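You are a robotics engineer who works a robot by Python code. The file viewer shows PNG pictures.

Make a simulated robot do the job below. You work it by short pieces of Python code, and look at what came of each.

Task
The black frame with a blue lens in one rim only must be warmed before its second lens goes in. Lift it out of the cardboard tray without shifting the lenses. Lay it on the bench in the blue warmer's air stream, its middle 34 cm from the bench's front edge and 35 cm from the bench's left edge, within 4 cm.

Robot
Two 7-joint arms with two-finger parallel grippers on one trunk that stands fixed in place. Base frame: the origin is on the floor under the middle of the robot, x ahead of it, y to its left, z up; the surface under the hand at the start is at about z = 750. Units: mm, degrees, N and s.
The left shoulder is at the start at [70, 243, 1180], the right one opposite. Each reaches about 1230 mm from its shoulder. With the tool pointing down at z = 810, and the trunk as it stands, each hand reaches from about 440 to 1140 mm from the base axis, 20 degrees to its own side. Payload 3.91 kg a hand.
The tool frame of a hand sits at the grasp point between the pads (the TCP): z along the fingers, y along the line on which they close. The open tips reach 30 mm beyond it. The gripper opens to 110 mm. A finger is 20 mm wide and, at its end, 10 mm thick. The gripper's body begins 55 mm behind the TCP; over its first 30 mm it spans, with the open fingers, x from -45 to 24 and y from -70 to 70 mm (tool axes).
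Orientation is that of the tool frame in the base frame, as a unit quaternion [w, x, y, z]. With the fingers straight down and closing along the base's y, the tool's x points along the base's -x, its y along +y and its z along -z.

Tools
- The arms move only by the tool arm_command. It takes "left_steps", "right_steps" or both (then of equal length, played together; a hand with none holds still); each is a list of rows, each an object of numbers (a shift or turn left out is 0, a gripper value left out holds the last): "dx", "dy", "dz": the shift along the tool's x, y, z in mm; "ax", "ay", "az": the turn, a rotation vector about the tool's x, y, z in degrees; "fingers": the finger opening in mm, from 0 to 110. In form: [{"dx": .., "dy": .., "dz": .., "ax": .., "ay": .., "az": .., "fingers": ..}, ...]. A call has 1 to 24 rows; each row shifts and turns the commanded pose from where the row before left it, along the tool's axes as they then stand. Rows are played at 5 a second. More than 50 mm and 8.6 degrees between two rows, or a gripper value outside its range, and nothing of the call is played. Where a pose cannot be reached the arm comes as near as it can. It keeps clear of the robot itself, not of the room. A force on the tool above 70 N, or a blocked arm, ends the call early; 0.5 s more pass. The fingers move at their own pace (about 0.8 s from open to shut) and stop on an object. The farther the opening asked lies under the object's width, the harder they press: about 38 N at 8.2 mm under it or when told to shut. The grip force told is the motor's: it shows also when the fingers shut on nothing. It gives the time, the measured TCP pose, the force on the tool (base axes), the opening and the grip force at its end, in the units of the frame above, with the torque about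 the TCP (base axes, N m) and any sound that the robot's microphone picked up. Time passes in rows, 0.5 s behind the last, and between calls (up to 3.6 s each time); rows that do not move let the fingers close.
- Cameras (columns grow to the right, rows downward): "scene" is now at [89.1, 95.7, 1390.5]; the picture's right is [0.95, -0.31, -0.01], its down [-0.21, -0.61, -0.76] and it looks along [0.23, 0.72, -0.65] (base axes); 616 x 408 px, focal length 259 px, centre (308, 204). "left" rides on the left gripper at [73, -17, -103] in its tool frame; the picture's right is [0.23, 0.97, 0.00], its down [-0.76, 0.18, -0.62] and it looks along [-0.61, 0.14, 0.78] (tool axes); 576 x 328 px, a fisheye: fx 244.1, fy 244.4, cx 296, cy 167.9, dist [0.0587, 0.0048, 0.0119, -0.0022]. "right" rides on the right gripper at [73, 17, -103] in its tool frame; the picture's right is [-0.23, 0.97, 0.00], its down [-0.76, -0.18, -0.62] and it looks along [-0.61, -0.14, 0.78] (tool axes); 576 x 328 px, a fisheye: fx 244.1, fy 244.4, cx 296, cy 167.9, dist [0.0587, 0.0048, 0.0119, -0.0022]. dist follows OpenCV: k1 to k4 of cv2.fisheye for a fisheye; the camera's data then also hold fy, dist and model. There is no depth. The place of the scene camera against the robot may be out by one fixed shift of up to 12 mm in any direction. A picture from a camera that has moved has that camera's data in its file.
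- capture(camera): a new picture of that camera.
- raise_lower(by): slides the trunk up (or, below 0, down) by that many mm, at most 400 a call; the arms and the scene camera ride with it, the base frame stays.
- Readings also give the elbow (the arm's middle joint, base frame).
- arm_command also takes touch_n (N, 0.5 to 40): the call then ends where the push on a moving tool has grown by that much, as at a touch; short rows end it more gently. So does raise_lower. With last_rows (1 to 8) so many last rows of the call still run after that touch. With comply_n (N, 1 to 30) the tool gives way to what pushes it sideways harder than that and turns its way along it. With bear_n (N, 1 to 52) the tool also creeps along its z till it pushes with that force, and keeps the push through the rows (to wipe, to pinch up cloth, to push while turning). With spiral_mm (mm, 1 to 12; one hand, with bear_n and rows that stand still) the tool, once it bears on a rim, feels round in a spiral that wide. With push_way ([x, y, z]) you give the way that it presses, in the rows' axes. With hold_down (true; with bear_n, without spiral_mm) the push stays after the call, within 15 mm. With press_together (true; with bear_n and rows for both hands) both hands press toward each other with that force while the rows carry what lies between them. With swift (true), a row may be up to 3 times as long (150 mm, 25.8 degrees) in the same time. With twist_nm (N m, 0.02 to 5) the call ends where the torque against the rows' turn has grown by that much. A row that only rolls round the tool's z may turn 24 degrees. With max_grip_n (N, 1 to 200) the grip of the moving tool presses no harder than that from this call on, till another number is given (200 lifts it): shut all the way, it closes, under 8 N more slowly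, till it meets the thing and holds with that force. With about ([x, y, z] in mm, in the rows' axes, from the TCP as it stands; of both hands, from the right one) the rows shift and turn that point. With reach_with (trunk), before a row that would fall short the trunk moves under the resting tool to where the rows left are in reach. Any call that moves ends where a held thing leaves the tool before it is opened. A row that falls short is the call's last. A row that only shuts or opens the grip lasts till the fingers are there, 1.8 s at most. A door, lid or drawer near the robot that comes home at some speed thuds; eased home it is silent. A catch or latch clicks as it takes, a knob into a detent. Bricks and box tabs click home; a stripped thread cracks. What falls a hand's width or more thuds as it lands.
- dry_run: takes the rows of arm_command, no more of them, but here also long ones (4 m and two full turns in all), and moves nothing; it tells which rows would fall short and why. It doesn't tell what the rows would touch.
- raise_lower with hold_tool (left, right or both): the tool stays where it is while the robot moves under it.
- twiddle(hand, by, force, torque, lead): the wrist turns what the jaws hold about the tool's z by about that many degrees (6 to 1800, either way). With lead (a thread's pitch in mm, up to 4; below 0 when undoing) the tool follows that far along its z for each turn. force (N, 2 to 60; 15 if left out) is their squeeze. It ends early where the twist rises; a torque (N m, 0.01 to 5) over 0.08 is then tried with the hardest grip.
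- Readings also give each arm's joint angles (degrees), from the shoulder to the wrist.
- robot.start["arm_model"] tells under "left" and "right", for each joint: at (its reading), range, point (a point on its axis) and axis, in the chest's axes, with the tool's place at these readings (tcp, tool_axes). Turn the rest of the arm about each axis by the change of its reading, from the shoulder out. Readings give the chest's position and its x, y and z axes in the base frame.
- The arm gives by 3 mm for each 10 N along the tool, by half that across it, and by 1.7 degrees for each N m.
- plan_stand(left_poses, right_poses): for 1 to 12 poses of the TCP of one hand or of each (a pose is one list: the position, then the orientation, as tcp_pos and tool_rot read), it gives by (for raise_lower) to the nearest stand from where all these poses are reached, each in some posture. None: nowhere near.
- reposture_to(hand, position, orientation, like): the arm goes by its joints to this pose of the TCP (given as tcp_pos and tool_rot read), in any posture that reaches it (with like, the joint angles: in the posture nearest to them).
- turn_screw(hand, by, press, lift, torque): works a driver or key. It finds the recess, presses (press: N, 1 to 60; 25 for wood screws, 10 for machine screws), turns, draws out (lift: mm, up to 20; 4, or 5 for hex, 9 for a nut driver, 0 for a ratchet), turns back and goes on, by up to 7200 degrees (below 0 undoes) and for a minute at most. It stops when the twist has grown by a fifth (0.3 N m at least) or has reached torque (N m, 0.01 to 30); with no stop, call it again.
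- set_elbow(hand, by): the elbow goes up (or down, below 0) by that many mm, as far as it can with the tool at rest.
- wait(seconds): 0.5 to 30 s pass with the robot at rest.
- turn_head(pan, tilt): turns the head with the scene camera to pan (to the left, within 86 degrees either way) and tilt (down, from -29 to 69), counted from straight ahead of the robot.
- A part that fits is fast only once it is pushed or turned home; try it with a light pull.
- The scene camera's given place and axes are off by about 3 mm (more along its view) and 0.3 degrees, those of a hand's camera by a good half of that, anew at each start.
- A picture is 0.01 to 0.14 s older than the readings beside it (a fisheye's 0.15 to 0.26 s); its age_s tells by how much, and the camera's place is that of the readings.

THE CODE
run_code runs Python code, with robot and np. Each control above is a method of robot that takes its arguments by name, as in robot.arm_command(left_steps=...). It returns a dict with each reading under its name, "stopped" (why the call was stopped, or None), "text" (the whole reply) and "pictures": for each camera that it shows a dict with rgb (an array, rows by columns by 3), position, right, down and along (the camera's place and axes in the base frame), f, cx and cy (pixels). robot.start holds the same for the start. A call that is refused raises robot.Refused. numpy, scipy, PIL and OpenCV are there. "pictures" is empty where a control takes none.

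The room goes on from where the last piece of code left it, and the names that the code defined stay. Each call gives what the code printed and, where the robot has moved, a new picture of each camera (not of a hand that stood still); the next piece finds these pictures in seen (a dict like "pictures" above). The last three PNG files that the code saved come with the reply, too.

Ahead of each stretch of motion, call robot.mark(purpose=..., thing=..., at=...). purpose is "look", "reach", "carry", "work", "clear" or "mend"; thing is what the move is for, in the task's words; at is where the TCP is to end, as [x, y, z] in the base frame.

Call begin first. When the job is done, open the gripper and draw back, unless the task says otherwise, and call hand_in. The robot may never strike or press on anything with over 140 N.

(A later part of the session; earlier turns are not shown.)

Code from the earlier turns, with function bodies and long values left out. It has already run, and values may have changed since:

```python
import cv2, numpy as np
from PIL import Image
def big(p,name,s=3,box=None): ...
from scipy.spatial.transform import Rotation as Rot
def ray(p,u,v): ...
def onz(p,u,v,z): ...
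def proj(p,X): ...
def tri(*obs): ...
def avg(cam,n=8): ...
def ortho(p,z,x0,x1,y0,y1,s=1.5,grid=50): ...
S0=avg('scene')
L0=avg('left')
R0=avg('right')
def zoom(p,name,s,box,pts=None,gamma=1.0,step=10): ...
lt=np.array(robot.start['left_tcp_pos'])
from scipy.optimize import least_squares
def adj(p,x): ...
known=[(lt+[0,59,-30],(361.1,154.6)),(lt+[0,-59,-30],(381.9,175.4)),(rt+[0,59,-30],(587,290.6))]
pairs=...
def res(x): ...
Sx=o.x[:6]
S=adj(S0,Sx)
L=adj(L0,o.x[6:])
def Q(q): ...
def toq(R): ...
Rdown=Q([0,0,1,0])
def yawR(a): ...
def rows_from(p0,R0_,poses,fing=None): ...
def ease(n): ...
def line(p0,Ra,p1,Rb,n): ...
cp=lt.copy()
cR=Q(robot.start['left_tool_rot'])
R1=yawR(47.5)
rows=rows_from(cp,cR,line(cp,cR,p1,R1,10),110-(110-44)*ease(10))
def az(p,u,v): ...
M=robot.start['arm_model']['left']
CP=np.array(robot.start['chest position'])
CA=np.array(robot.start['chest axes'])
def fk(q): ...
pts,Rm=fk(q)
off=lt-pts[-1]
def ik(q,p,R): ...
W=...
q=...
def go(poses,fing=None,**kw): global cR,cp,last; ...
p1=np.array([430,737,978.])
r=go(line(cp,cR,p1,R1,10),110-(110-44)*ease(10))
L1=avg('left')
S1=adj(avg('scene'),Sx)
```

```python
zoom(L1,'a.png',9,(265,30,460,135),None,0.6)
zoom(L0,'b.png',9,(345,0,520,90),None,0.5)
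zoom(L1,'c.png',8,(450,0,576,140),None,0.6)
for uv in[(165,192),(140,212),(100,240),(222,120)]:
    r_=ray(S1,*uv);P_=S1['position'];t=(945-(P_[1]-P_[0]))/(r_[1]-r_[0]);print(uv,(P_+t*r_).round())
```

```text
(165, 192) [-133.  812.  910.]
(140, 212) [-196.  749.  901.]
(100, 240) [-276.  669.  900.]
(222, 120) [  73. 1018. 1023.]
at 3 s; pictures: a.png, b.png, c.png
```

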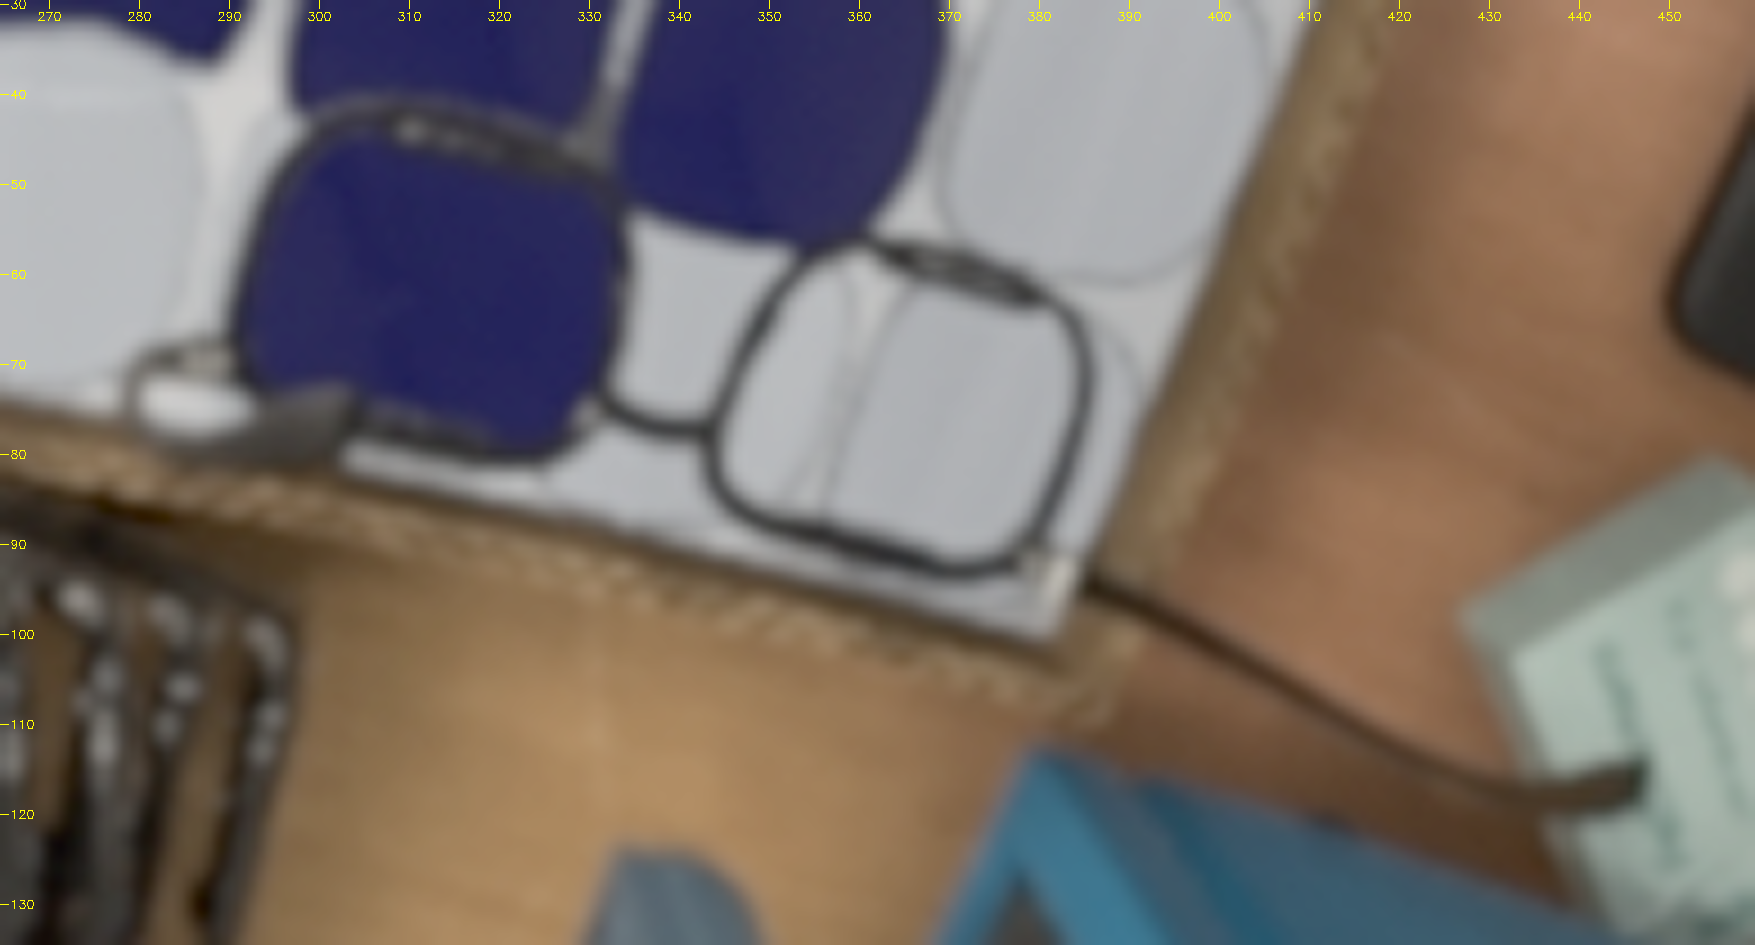

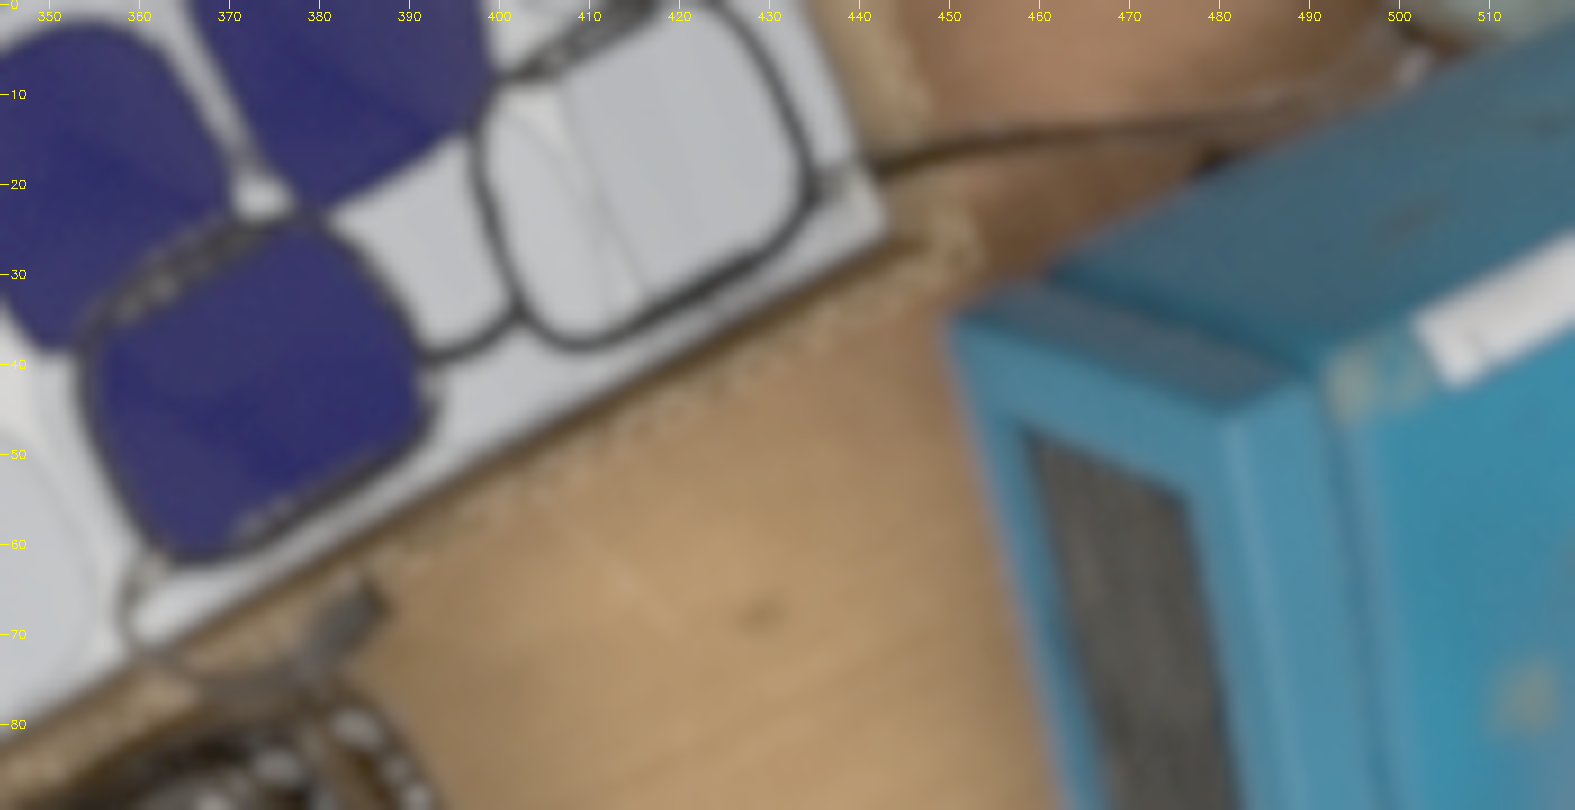

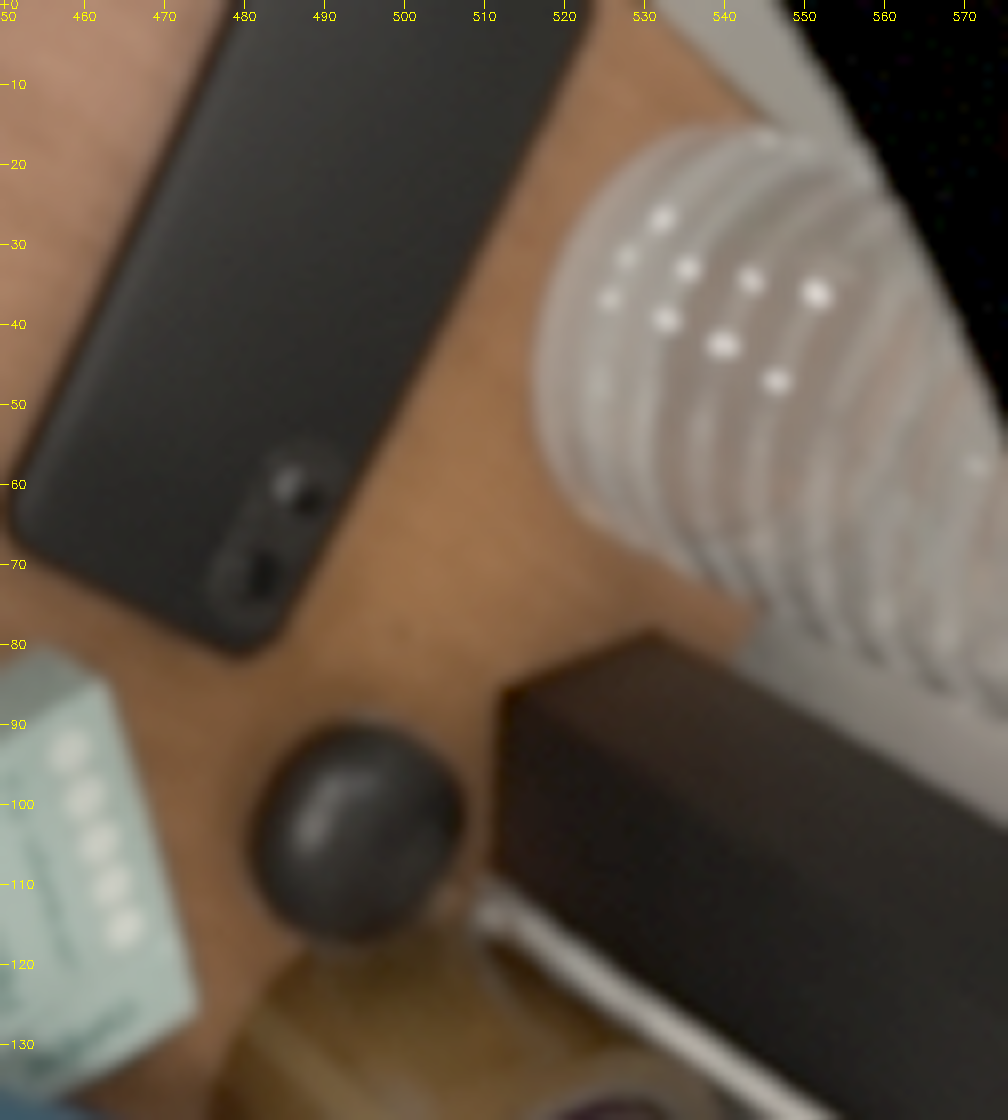

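```python
S1raw=avg('scene')
def adjc(p,x):
    B=np.c_[p['right'],p['down'],p['along']];return adj(p,np.r_[B@x[:3],B@x[3:]])
t1=np.array(r['left_tcp_pos']);Rt1=Q(r['left_tool_rot'])
known1=[(t1+Rt1.apply([0,25.6,30]),(339.4,160.5)),(t1+Rt1.apply([0,-25.6,30]),(356.3,164.2))]
obs={k:{'S':a,'L0':b} for k,(a,b) in pairs.items()}
obs['frameblue']['L1']=(312.5,61);obs['frameblue']['L0']=(373.2,42.7);obs['empty']['L1']=(364.5,75);obs['sticker']['L1']=(428.5,152.5);obs['warmcorner']['L1']=(379.5,112.5)
obs['tipR']={'S':(344.8,173.2),'L0':(386.6,65.3),'L1':(303,74.5)}
obs['tipL']={'S':(309.3,165.5),'L0':(503,5.5),'L1':(447,116.3)}
obs['hingeR']={'L0':(360.3,63.3),'L1':(286.5,69.3),'S':(346,201)}
obs['hingeL']={'L0':(437.5,19.7),'L1':(382,93),'S':(312.3,192.8)}
obs['bridge']={'L0':(397.5,37.5),'L1':(337.5,76.8),'S':(328.7,198.3)}
obs['bluelens2']={'S':(335.3,210.5),'L0':(352,20),'L1':(315,26.5)}
obs['traycorner']={'S':(418.7,219.2),'L0':(234.5,151),'L1':(111.5,53.5)}
obs['spot']={'L0':(436,133),'L1':(304,182.5)}
def cams(x):return {'S':adj(S0,x[:6]),'L0':adjc(L0,x[6:]),'L1':adjc(L1,x[6:])}
def tri2(C,o):
    A=np.zeros((3,3));b=np.zeros(3)
    for c,uv in o.items():
        d=ray(C[c],*uv);w=0.15 if c=='S' else 1;M_=w*(np.eye(3)-np.outer(d,d));A+=M_;b+=M_@C[c]['position']
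    return np.linalg.solve(A,b)
def res2(x):
    C=cams(x);rr=[]
    for X,uv in known:rr+=list((proj(C['S'],X)-uv)/0.6)
    for X,uv in known1:rr+=list((proj(adj(S1raw,x[:6]),X)-uv)/0.5)
    for k,o_ in obs.items():
        X=tri2(C,o_)
        for c,uv in o_.items():rr+=list((proj(C[c],X)-uv)/0.6)
    return np.r_[rr,x[:3]/8,x[3:6]/.3,x[6:9]/1.7,x[9:]/.2]
o2=least_squares(res2,np.zeros(12));print(o2.x.round(2),np.abs(o2.fun).max());C=cams(o2.x)
X={k:tri2(C,o_) for k,o_ in obs.items()}
for k in X:print(k,X[k].round(1))
for uv in[(545,77),(541.5,82),(532,3),(546,15)]:
    p_=onz(C['L1'],*uv,751);print(p_.round(),'y-x',round(p_[1]-p_[0]),'x+y',round(p_[0]+p_[1]))
for uv in[(556.5,169),(562,134)]:
    p_=onz(C['L0'],*uv,751);print(p_.round(),'y-x',round(p_[1]-p_[0]))
for uv in[(305,130.5),(299,137)]:
    p_=onz(adj(S1raw,o2.x[:6]),*uv,751);print(p_.round(),'y-x',round(p_[1]-p_[0]))
Image.fromarray(ortho(C['L1'],751,-50,700,600,1150,1.8)).save('a.png')
tp=[t1+Rt1.apply([a,b,30]) for a in(-10,10) for b in(-21.6,21.6)]
zoom(C['L1'],'b.png',8,(220,50,370,170),tp,0.6)
```

```text
[-9.27  1.53 -8.66 -0.07 -0.3  -0.58 -2.43  1.12  0.24 -0.03  0.3  -0.08] 2.572106711539822
lensA [490.4 610.1 772.4]
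lensB [530.8 574.  772.1]
lensC [420.1 601.  771.6]
lensD [532.9 501.4 771.3]
lensE [494.7 462.9 771.3]
lensF [458.3 425.4 772.3]
frameblue [412.1 745.1 778. ]
empty [359.3 793.7 774. ]
sticker [326.2 889.  853.2]
red [490.3 973.7 839.8]
warmcorner [360.3 852.5 778.9]
tipR [414.3 714.1 922.5]
tipL [323.6 797.5 920.3]
hingeR [445.2 737.8 779.9]
hingeL [347.1 826.8 775. ]
bridge [393.4 778.9 774.1]
bluelens2 [390.7 708.5 774.5]
traycorner [641.7 580.8 772.1]
spot [540.9 970.1 712.8]
[ 31. 936. 751.] y-x 906 x+y 967
[ 39. 944. 751.] y-x 904 x+y 983
[ 59. 797. 751.] y-x 738 x+y 855
[ 29. 824. 751.] y-x 794 x+y 853
[ 504. 1414.  751.] y-x 910
[ 414. 1314.  751.] y-x 899
[ 508. 1411.  751.] y-x 903
[ 452. 1344.  751.] y-x 892
at 3 s; pictures: a.png, b.png
```

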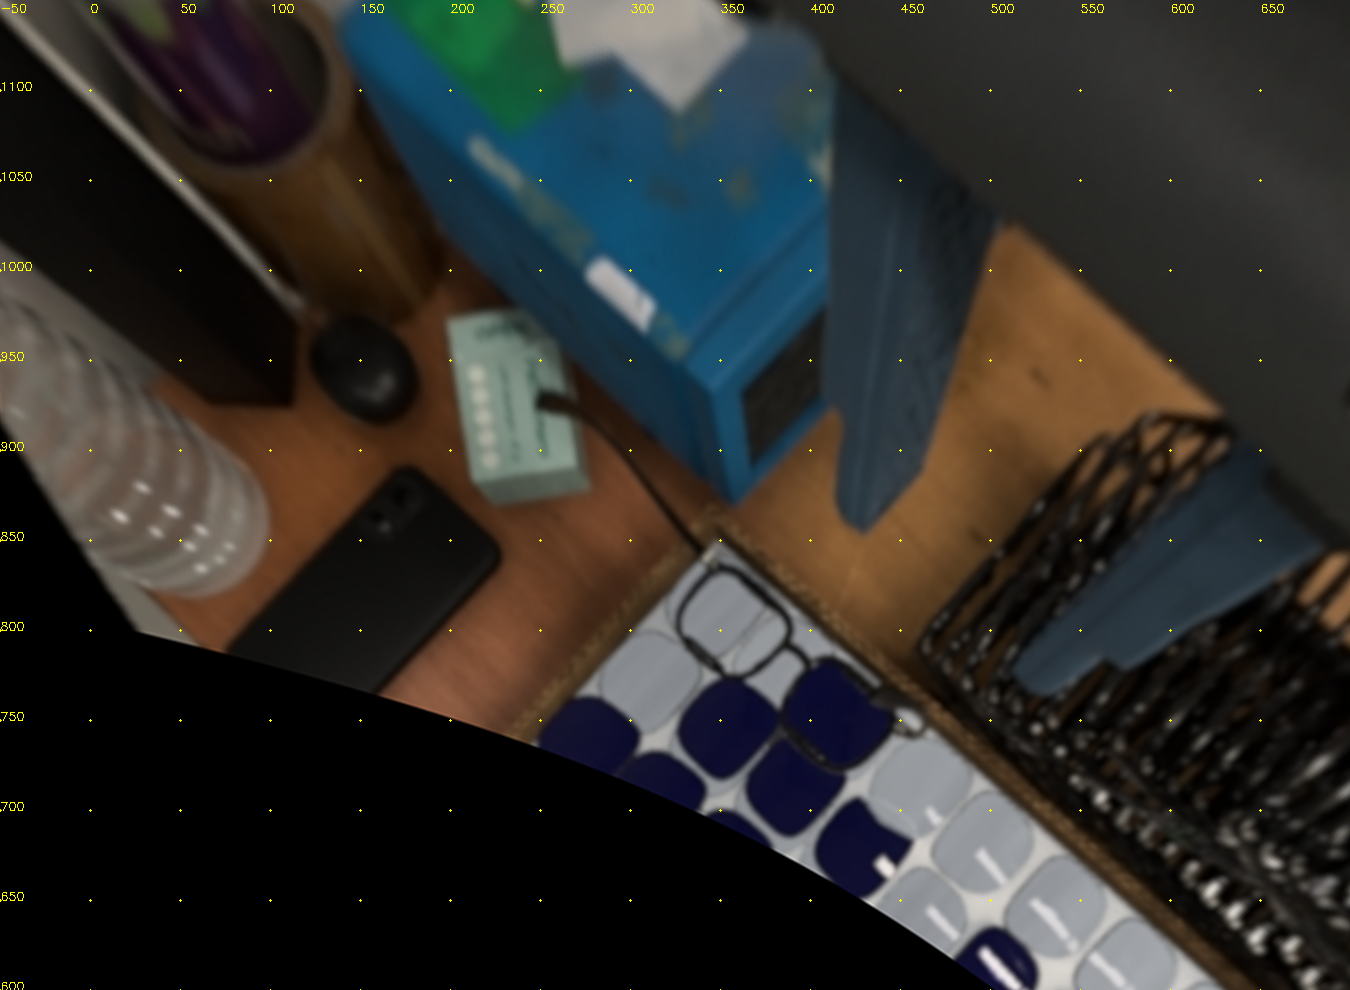

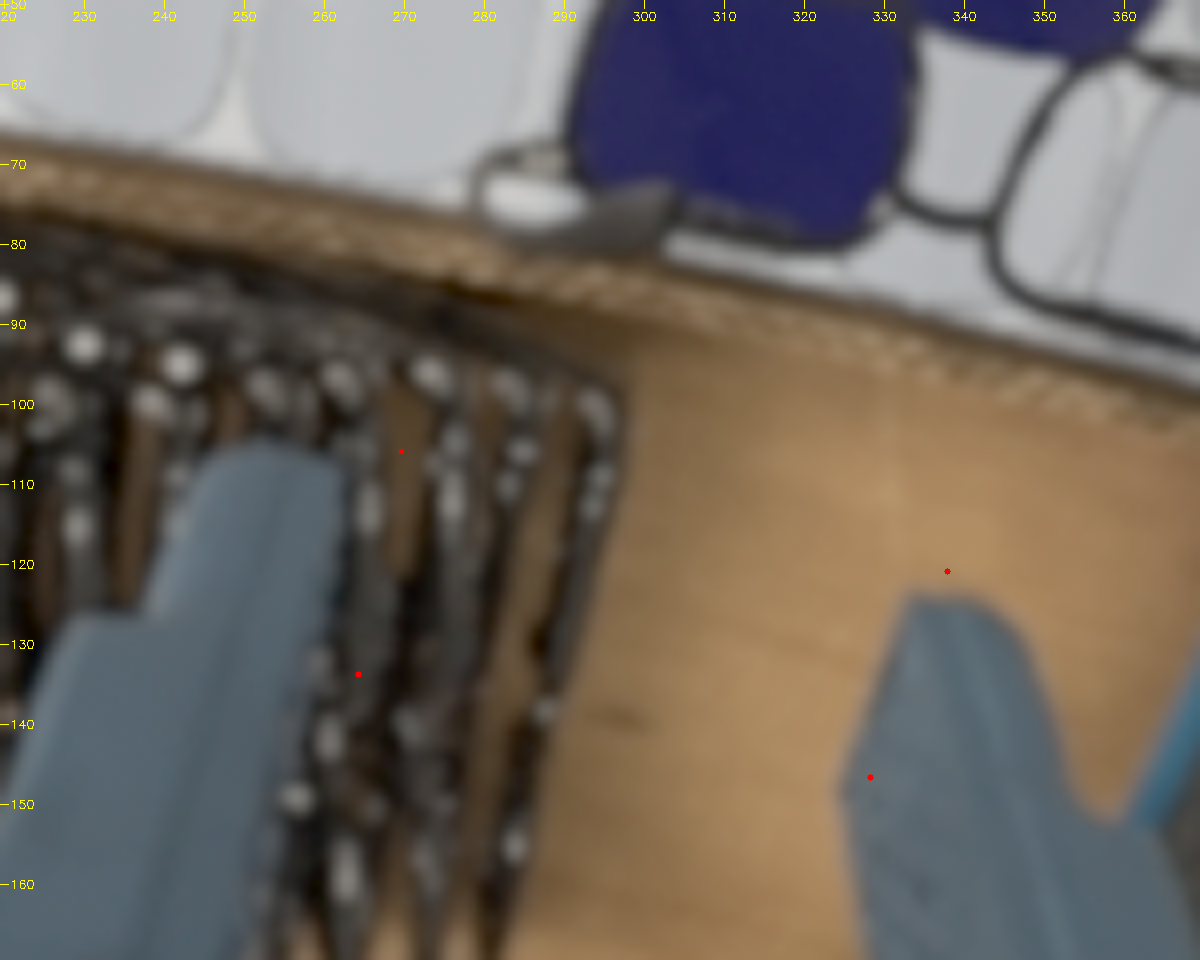

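```python
q1=np.array(r['left_joint angles']);pts1,_=fk(q1);print(pts1.round())
S1=adj(S1raw,o2.x[:6])
bc=np.array([55,862.])
cyl=[np.r_[bc+43*np.array([np.cos(a),np.sin(a)]),z] for z in(751,1000) for a in np.linspace(0,6.28,17)]+[np.r_[bc,1065]]
zoom(S1,'a.png',9,(145,90,305,215),list(pts1)+cyl,0.7)
zoom(C['S'],'b.png',9,(145,90,305,215),list(fk(np.array(M['at']))[0])+cyl,0.7)
zoom(L1,'c.png',8,(450,0,576,140),cyl+[np.r_[bc+43*np.array([np.cos(a),np.sin(a)]),850] for a in np.linspace(0,6.28,17)],0.6)
for z in(1040,1050,1060,1070):print(onz(C['S'],217,125.5,z).round())
```

```text
[[  70.  156. 1180.]
 [  70.  243. 1180.]
 [  23.  389. 1129.]
 [ -53.  745. 1018.]
 [ 103.  765. 1064.]
 [ 422.  730. 1176.]
 [ 422.  731. 1121.]
 [ 422.  732.  986.]]
[  60.  933. 1040.]
[  60.  909. 1050.]
[  61.  884. 1060.]
[  62.  860. 1070.]
at 3 s; pictures: a.png, b.png, c.png
```

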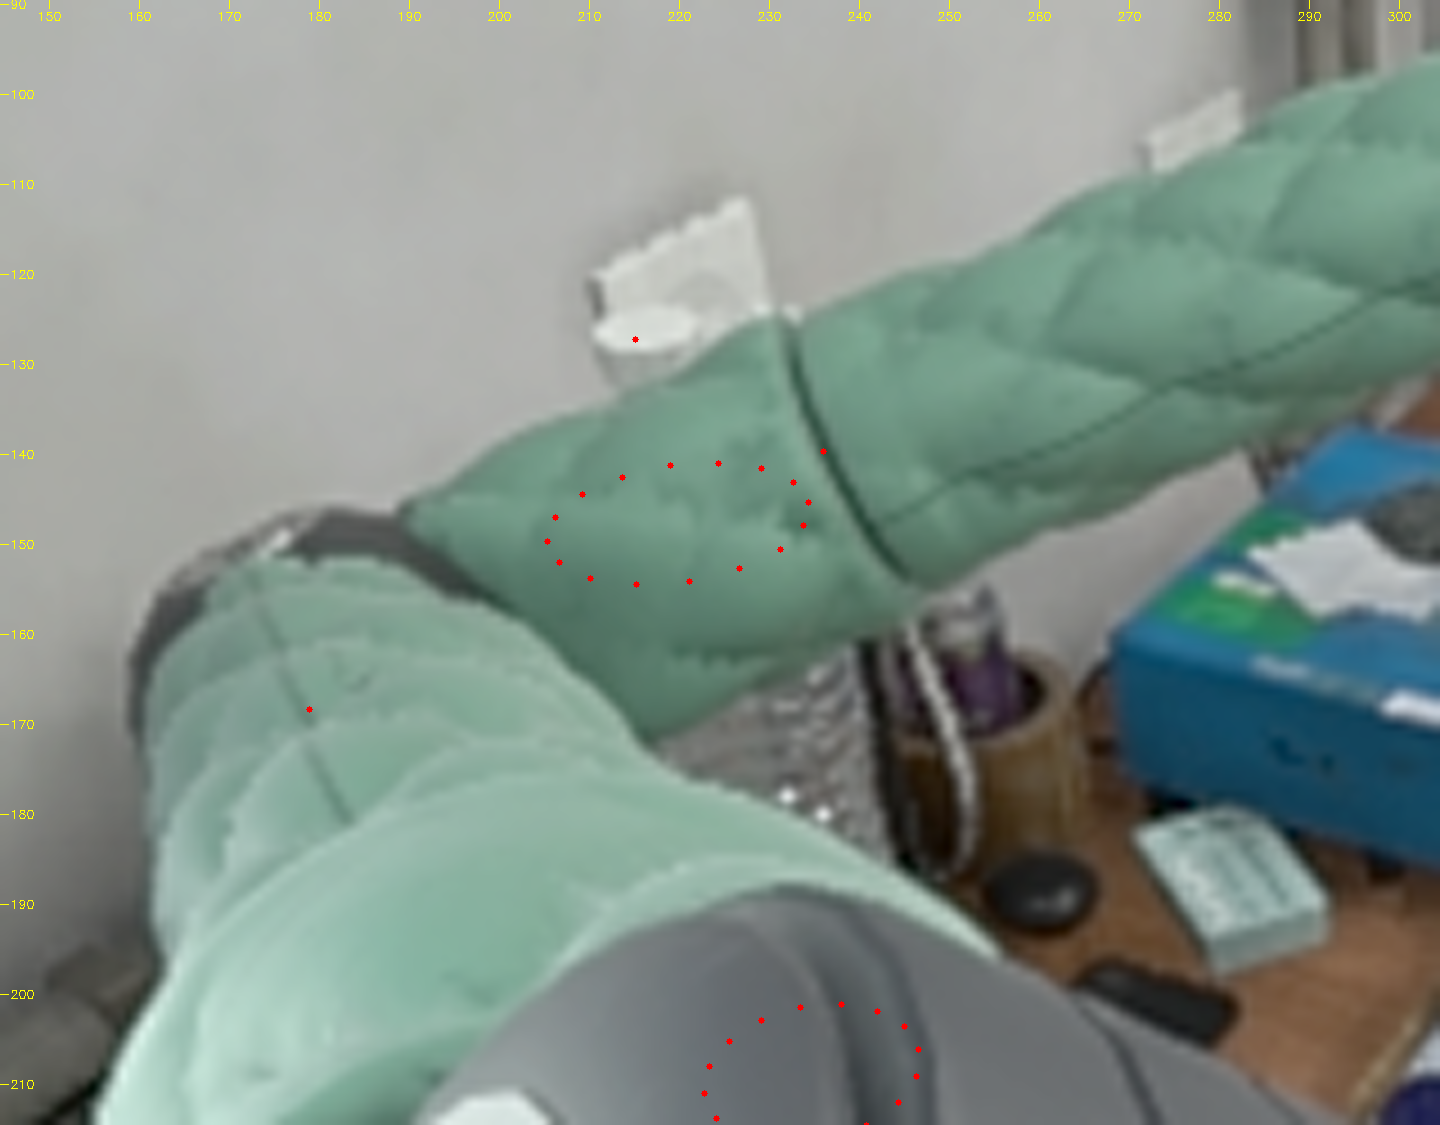

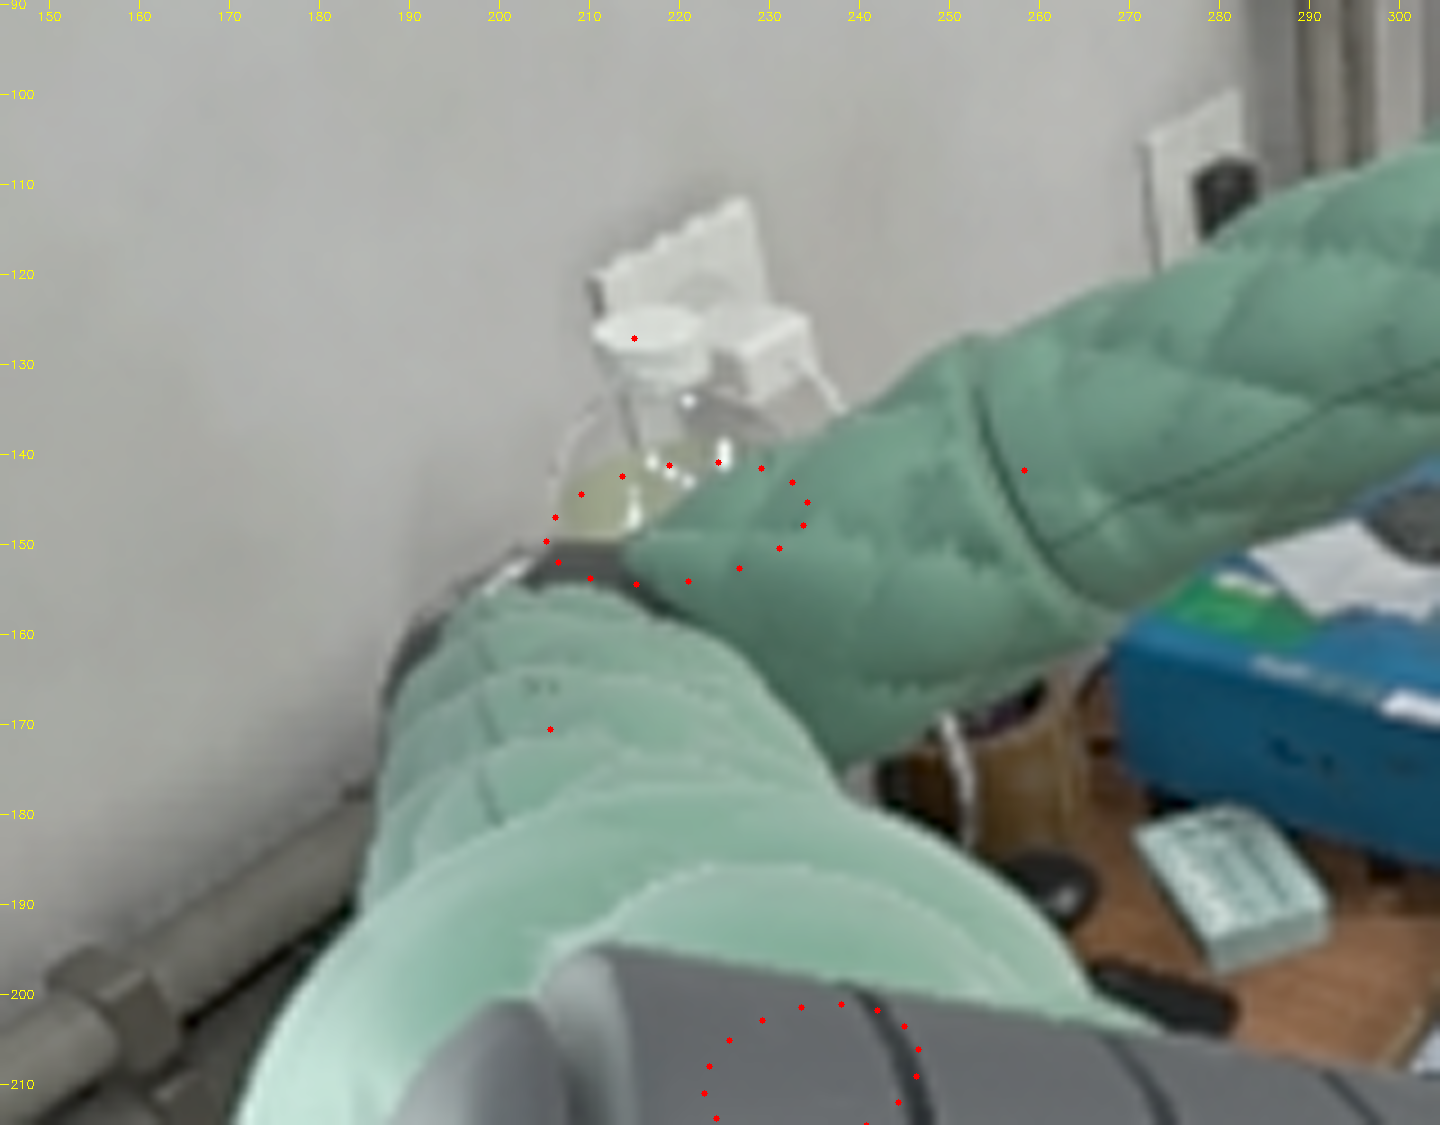

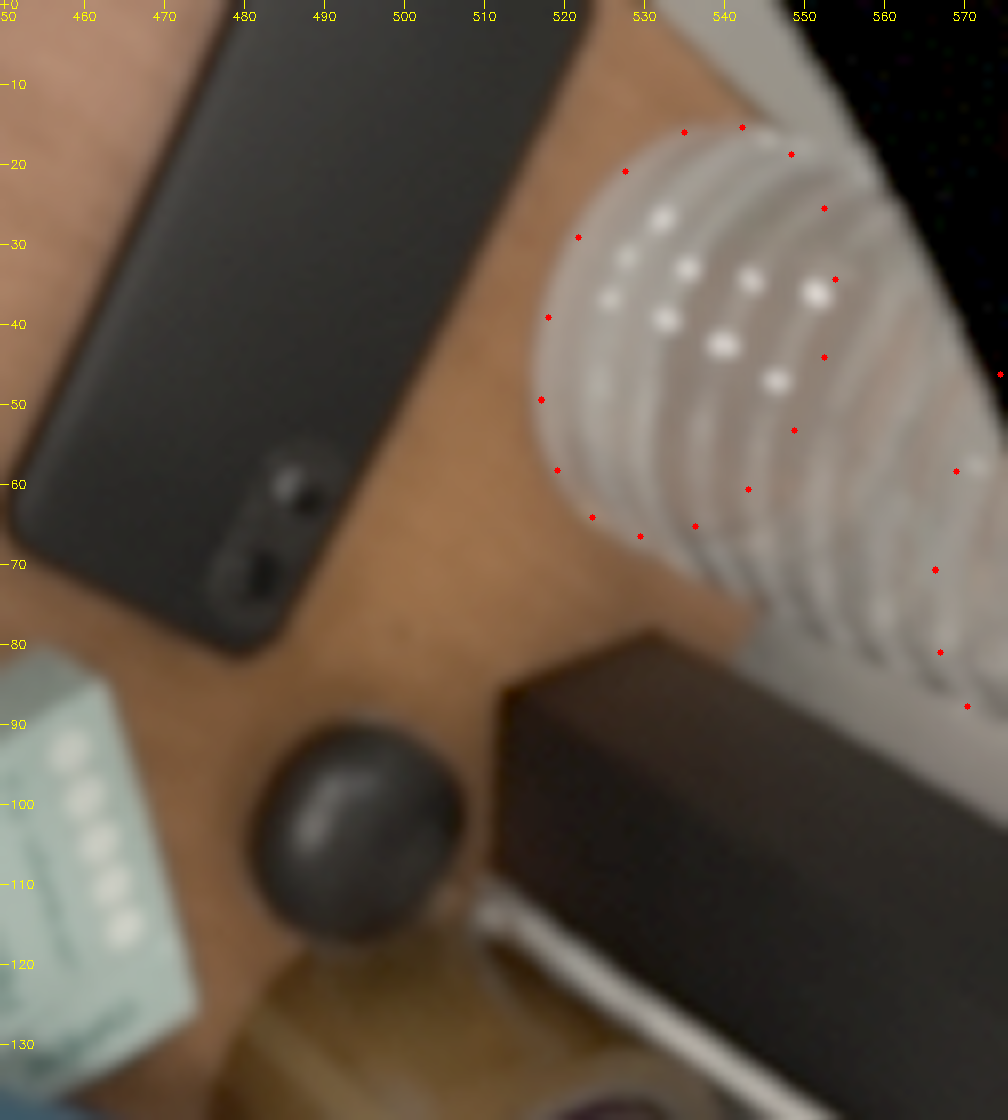

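```python
CP0=CP.copy()
def ik2(q,p,R):
    q=q.copy()
    for it in range(8):
        pts,Rc=fk(q);e=np.r_[(p-off-pts[-1])/1000,(R*Rc.inv()).as_rotvec()]
        J=np.zeros((6,7))
        for i in range(7):
            d=q.copy();d[i]+=.01;p2,R2=fk(d);J[:,i]=np.r_[(p2[-1]-pts[-1])/1000,(R2*Rc.inv()).as_rotvec()]/.01
        q+=np.linalg.pinv(J)@e
        if q[5]<-109:
            n=np.linalg.svd(J)[2][-1];q+=n*(-109-q[5])/n[5]
    return q
def clear(q):
    P_=fk(q)[0];pp=np.r_[np.linspace(P_[3],P_[4],20),np.linspace(P_[4],P_[5],20)]
    rad=np.hypot(pp[:,0]-58,pp[:,1]-862)
    d=np.minimum(np.hypot(np.maximum(rad-43,0),np.maximum(pp[:,2]-1025,0)),np.hypot(np.maximum(rad-19,0),np.maximum(pp[:,2]-1072,0))).min()-52
    return round(d),round((945-(P_[3][1]-P_[3][0]))/1.414-58),P_[3].round()
for by in(0,150,220):
    q=q1.copy();print('by',by)
    for s in np.linspace(0,by,6 if by else 1):
        CP=CP0+[0,0,s];q=ik2(q,p1,R1);print('  raise',s,clear(q))
    W=[(p1,R1),(np.array([435,728,890.]),R1),(np.array([435,728,990.]),R1),(np.array([425,815,990.]),yawR(-45)),(np.array([425,815,870.]),yawR(-45))]
    for (a,Ra),(b,Rb) in zip(W,W[1:]):
        for p,R in line(a,Ra,b,Rb,5):q=ik2(q,p,R)
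        print(' ',b,q.round(),clear(q))
CP=CP0.copy()
```

```text
by 0
  raise 0.0 (12, 46, array([ -52.,  746., 1019.]))
  [435. 728. 890.] [ -44.   63.   50.  117.   74. -100.   53.] (13, 42, array([ -66.,  738., 1007.]))
  [435. 728. 990.] [ -44.   66.   59.  118.   80. -109.   55.] (16, 47, array([ -47.,  751., 1030.]))
  [425. 815. 990.] [ -49.   67.   65.  109.   79. -107.  -48.] (3, 37, array([ -59.,  752., 1047.]))
  [425. 815. 870.] [-51.  64.  54. 107.  75. -95. -49.] (-17, 30, array([ -77.,  743., 1032.]))
by 150
  raise 0.0 (12, 46, array([ -52.,  746., 1019.]))
  raise 30.0 (24, 43, array([ -60.,  742., 1043.]))
  raise 60.0 (36, 41, array([ -66.,  739., 1068.]))
  raise 90.0 (44, 40, array([ -71.,  736., 1094.]))
  raise 120.0 (54, 39, array([ -75.,  733., 1120.]))
  raise 150.0 (66, 39, array([ -77.,  732., 1147.]))
  [435. 728. 890.] [-44.  62.  34. 112.  67. -86.  52.] (52, 44, array([ -70.,  731., 1139.]))
  [435. 728. 990.] [-45.  63.  45. 116.  71. -95.  53.] (71, 40, array([ -71.,  735., 1151.]))
  [425. 815. 990.] [-54.  65.  53. 107.  75. -90. -48.] (75, 27, array([ -78.,  747., 1196.]))
  [425. 815. 870.] [-53.  67.  38. 101.  73. -76. -48.] (41, 35, array([ -62.,  751., 1194.]))
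by 220
  raise 0.0 (12, 46, array([ -52.,  746., 1019.]))
  raise 44.0 (31, 42, array([ -63.,  740., 1055.]))
  raise 88.0 (43, 40, array([ -71.,  736., 1092.]))
  raise 132.0 (58, 39, array([ -76.,  733., 1131.]))
  raise 176.0 (77, 39, array([ -77.,  730., 1171.]))
  raise 220.0 (97, 41, array([ -76.,  729., 1210.]))
  [435. 728. 890.] [-41.  62.  25. 107.  64. -79.  52.] (75, 53, array([ -60.,  729., 1197.]))
  [435. 728. 990.] [-45.  62.  38. 113.  68. -88.  52.] (105, 42, array([ -72.,  732., 1215.]))
  [425. 815. 990.] [-56.  67.  46. 104.  74. -81. -48.] (123, 29, array([ -71.,  750., 1273.]))
  [425. 815. 870.] [-52.  71.  27.  97.  74. -66. -47.] (90, 49, array([ -34.,  760., 1276.]))
at 3 s; pictures: none, as the robot has not moved
```

```python
robot.mark(purpose='reach',thing='black frame with one blue lens',at=p1.tolist())
r2=robot.raise_lower(by=250,hold_tool='both');print(r2['text'])
CP=np.array(r2['chest position']);CA=np.array(r2['chest axes']);q2=np.array(r2['left_joint angles']);print(clear(q2))
L2=avg('left');S2raw=avg('scene')
zoom(L2,'a.png',7,(220,25,460,170),None,0.6)
zoom(S2raw,'b.png',6,(170,110,430,290),None,0.7)
```

```text
t: 7.6
left_tcp_pos: [429.9, 736.7, 979.8]
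left_tool_rot: [0.0, -0.405, 0.914, 0.001]
left_ft_force: [0.3, -1.2, -0.2]
left_wrist_torque: [0.01, -0.02, 0.0]
left_opening: 43.2
left_grasp_force: 0.1
left_joint angles: [-44.7, 61.8, 34.0, 110.7, 66.2, -84.1, 51.6]
left_elbow: [-74.7, 726.1, 1239.1]
right_tcp_pos: [630.4, 116.4, 994.5]
right_tool_rot: [0.0, -0.001, 1.0, -0.002]
right_ft_force: [0.6, 0.0, -0.6]
right_wrist_torque: [0.01, -0.01, 0.0]
right_opening: 109.9
right_grasp_force: 0.1
right_joint angles: [67.5, 18.8, -91.1, 104.0, -112.9, 87.0, -94.1]
right_elbow: [552.3, -382.4, 1229.2]
trunk travel left (down, up): [-875.0, 65.0]
chest position: [10.0, 5.9, 1429.7]
chest axes: [[1.0, 0.0, -0.0063], [0.0, 1.0, -0.0046], [0.0063, 0.0046, 1.0]]
head pan, tilt: [71.8, 40.0]
(114, 43, array([ -73.,  730., 1240.]))
at 8 s; pictures: scene, a.png, b.png
```

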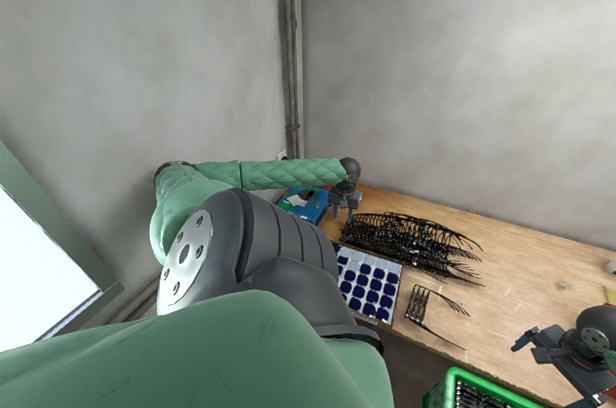

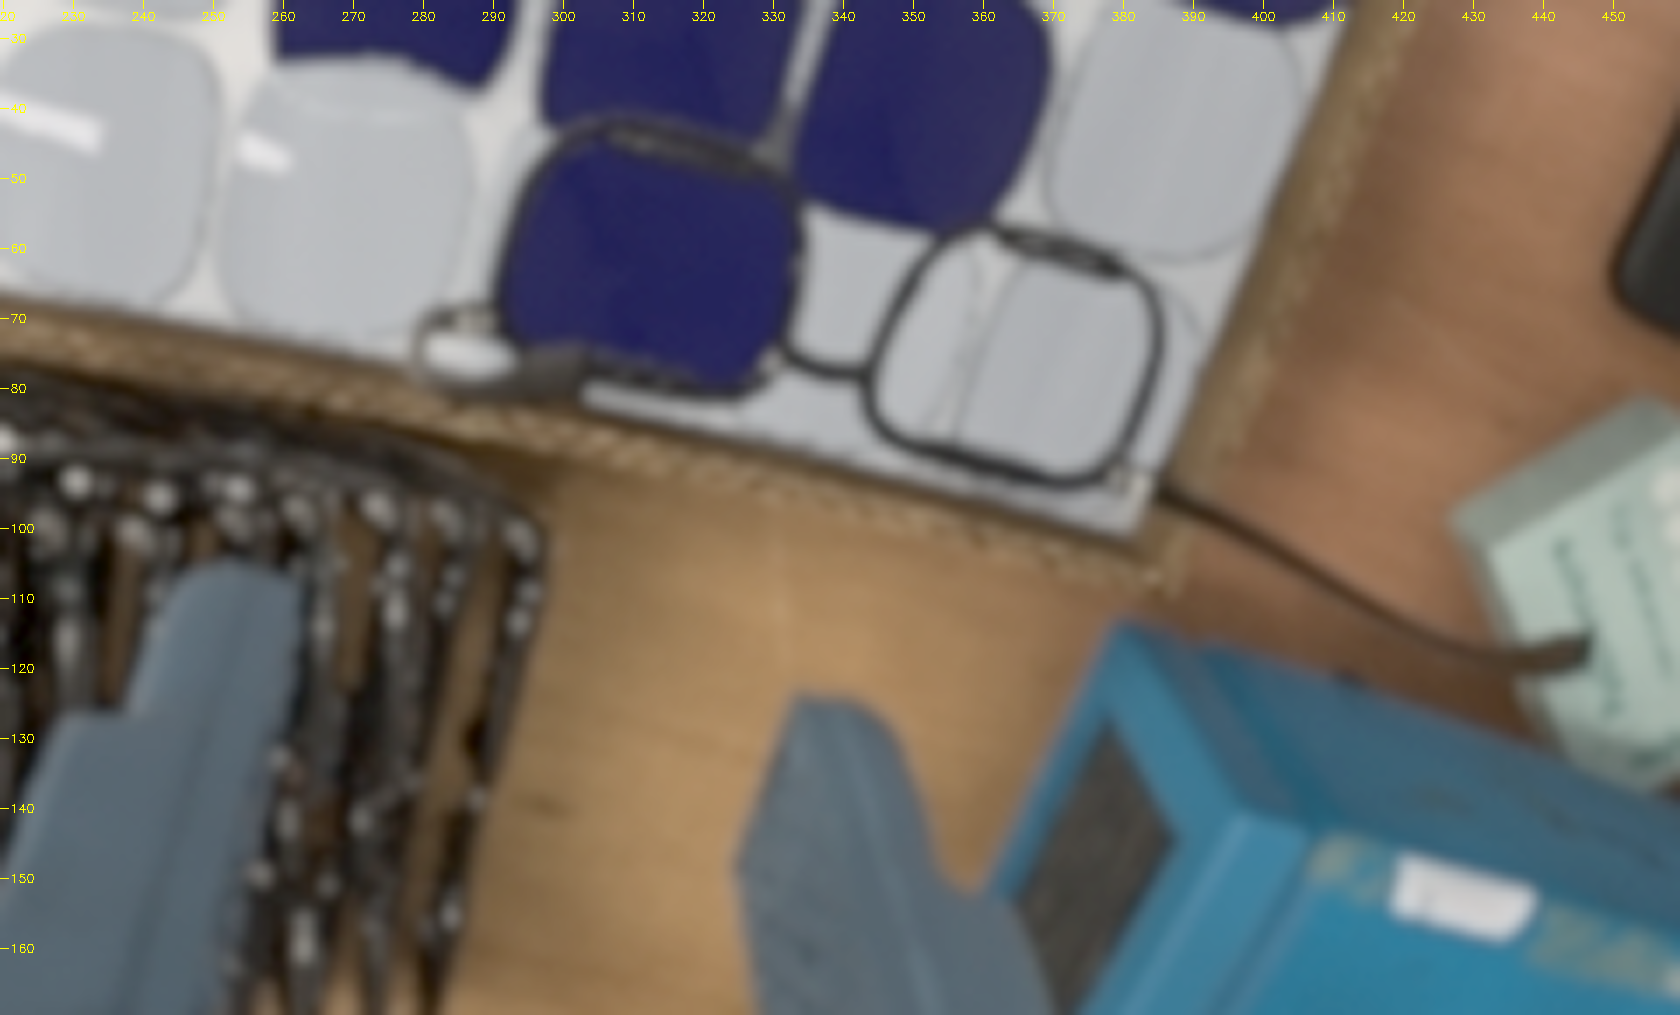

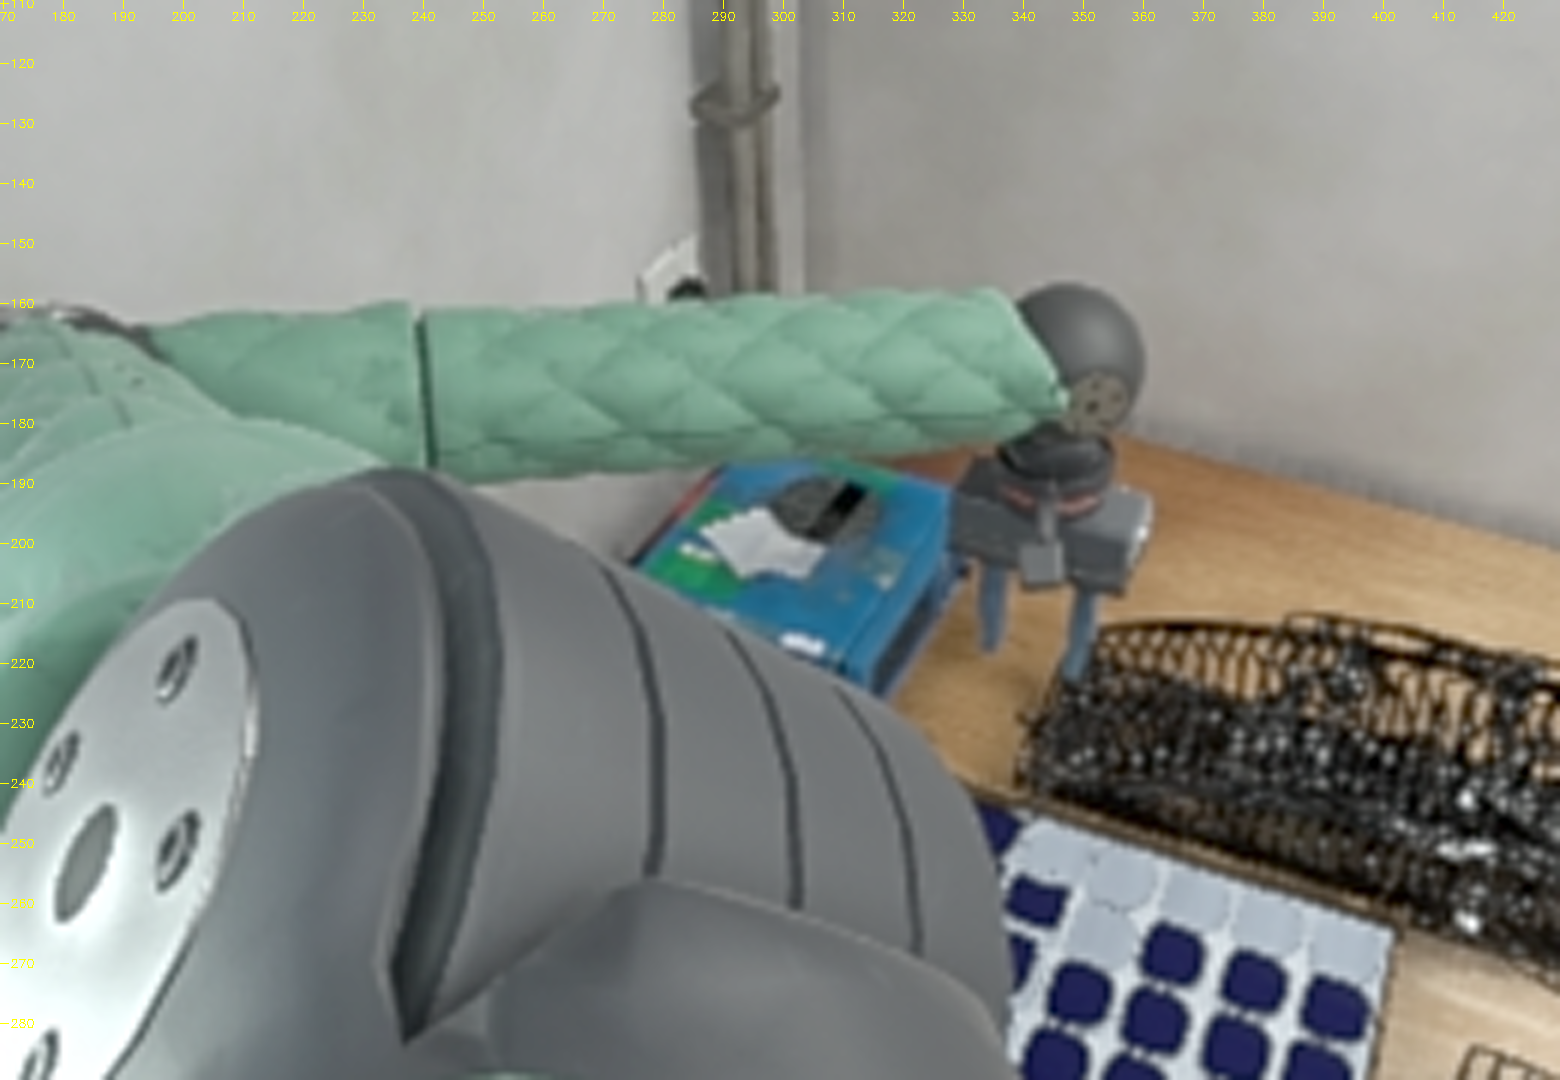

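```python
print('socket',tri((C['S'],282,99.2),(adj(S2raw,o2.x[:6]),285.3,148.5)))
cur={('L1',-1):[(281,70.3),(279,73.5),(280.5,77.5),(286,80),(292,78.7),(298,76.3)],
('L1',1):[(390,96.7),(400,102),(410,107.7),(420,113.5),(430,117.5),(438,118.2)],
('L0',-1):[(358.3,68),(360.5,72.5),(366,75.7),(372,76),(378,73.5),(382.5,70)],
('L0',1):[(450,16.3),(460,14.7),(470,13.7),(480,13),(490,11.3),(497,8.7)],
('S',-1):[(347.3,177),(349,181)],('S',1):[(308.4,172),(308,179),(309,185),(310.5,189.5)]}
Rt0=Q(robot.start['left_tool_rot'])
tt=np.linspace(0,1,400)
def temple(m,sd,t=tt):
    R=Rot.from_euler('z',m[3],degrees=True)*Rot.from_rotvec(np.radians([m[4],m[5],0]))
    u=m[6]+m[7]*t+m[8]*t**2+m[9]*t**3;v=m[10]*t**2+m[11]*t**3+m[12]*t**5;w=m[13]*t
    return m[:3]+R.apply(np.stack([v,sd*u,w],-1))
obs.pop('spot',None)
def cams3(x):return {'S':adj(S0,x[:6]),'L0':adj(adjc(L0,x[6:12]),x[12:18]),'L1':adjc(L1,x[6:12])}
def res3(z):
    x=z[:20];m=z[20:];C=cams3(x);rr=[]
    for X_,uv in known:rr+=list((proj(C['S'],X_)-uv)/0.7)
    for X_,uv in known1:rr+=list((proj(adj(S1raw,x[:6]),X_)-uv)/0.5)
    hw=10+x[18];fl=30+x[19]
    for a,b,uv in((1,-21.6,(262.5,107)),(1,21.6,(333,123.3)),(-1,21.6,(324.3,148))):rr+=list((proj(C['L1'],t1+Rt1.apply([a*hw,b,fl]))-uv)/1.0)
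    for k,o_ in obs.items():
        if k[:3] in('tip','hin'):X_=temple(m,1 if k[-1]=='L' else -1,np.array([1. if k[:3]=='tip' else 0.]))[0]
        else:X_=tri2(C,o_)
        for c,uv in o_.items():rr+=list((proj(C[c],X_)-uv)/0.6)
    for (c,sd),ps in cur.items():
        uv=proj(C[c],temple(m,sd))
        for p_ in ps:
            i=min(np.argmin(((uv-p_)**2).sum(1)),398);d=uv[i+1]-uv[i];d/=np.linalg.norm(d);e=p_-uv[i];rr.append((d[0]*e[1]-d[1]*e[0])/0.5)
    return np.r_[rr,x[:3]/8,x[3:6]/.3,x[6:9]/1.7,x[9:12]/.2,x[12:15]/1,x[15:18]/.2,x[18:20]/.7,m[4]/10]
z0=np.r_[o2.x[:6],np.zeros(14),396,782,777,47.5,0,0,66,15,-20,0,0,-35,0,144]
o3=least_squares(res3,z0);print(o3.x.round(2),np.abs(o3.fun).max());C3=cams3(o3.x[:20]);m=o3.x[20:]
for sd in(-1,1):
    for X_ in temple(m,sd,np.linspace(0,1,11)):print(X_.round(1),R1.inv().apply(X_-p1).round(1))
for k in('frameblue','empty','bridge','bluelens2','lensA','warmcorner','sticker'):print(k,tri2(C3,obs[k]).round(1))
```

```text
socket (array([ 358.9, 1287. ,  978. ]), [array([0.2, 0. ]), array([-0.2,  0. ])])
[-7.2700e+00  6.2000e-01 -5.2900e+00 -1.2000e-01  6.0000e-02 -4.7000e-01
  6.0000e-01  7.3000e-01  1.4000e-01  3.0000e-02  3.8000e-01 -1.0000e-01
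 -1.7000e+00 -1.8900e+00 -1.6000e-01 -3.0000e-02 -5.0000e-02  9.0000e-02
 -2.6000e-01 -4.9000e-01  3.9325e+02  7.8493e+02  7.7322e+02  4.8270e+01
 -4.4000e-01 -1.3720e+01  6.6630e+01  4.8320e+01 -5.9810e+01  6.0000e+00
  3.7240e+01 -3.5890e+01 -4.6300e+00  1.5352e+02] 3.413641818506695
[442.9 740.5 773.7] [-11.3  -7.2 204.3]
[443.8 735.3 788.8] [ -8.1 -11.3 189.2]
[444.2 731.3 803.9] [ -5.3 -14.3 174.1]
[443.9 728.2 819.1] [ -2.8 -16.2 158.9]
[442.8 725.8 834.3] [ -0.4 -17.  143.7]
[440.8 724.1 849.5] [  2.2 -16.7 128.5]
[437.8 722.7 864.5] [  5.2 -15.4 113.5]
[433.6 721.4 879.4] [  9.  -13.2  98.6]
[428. 720. 894.] [ 13.9 -10.   84. ]
[420.7 718.1 908.2] [20.2 -5.9 69.8]
[411.6 715.4 922. ] [28.3 -1.  56. ]
[343.6 829.3 772.7] [ -9.7 126.1 205.3]
[338.1 829.7 787.7] [ -6.3 130.4 190.3]
[333.9 829.8 802.8] [ -3.5 133.6 175.2]
[330.7 829.3 817.9] [ -0.9 135.6 160.1]
[328.3 828.1 833.1] [  1.5 136.6 144.9]
[326.6 826.2 848.3] [  4.1 136.5 129.7]
[325.4 823.2 863.4] [  7.1 135.3 114.6]
[324.4 819.  878.3] [ 10.9 133.2  99.7]
[323.5 813.4 892.9] [ 15.7 130.1  85.1]
[322.2 806.1 907.2] [ 21.9 126.1  70.8]
[320.4 796.9 921.1] [ 29.9 121.2  56.9]
frameblue [409.  746.2 777.4]
empty [356.1 794.5 774. ]
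bridge [390.1 779.9 773.7]
bluelens2 [387.6 709.5 774. ]
lensA [488.1 611.3 770.6]
warmcorner [357.  853.2 779.1]
sticker [323.1 888.6 854.3]
at 8 s; pictures: none, as the robot has not moved
```

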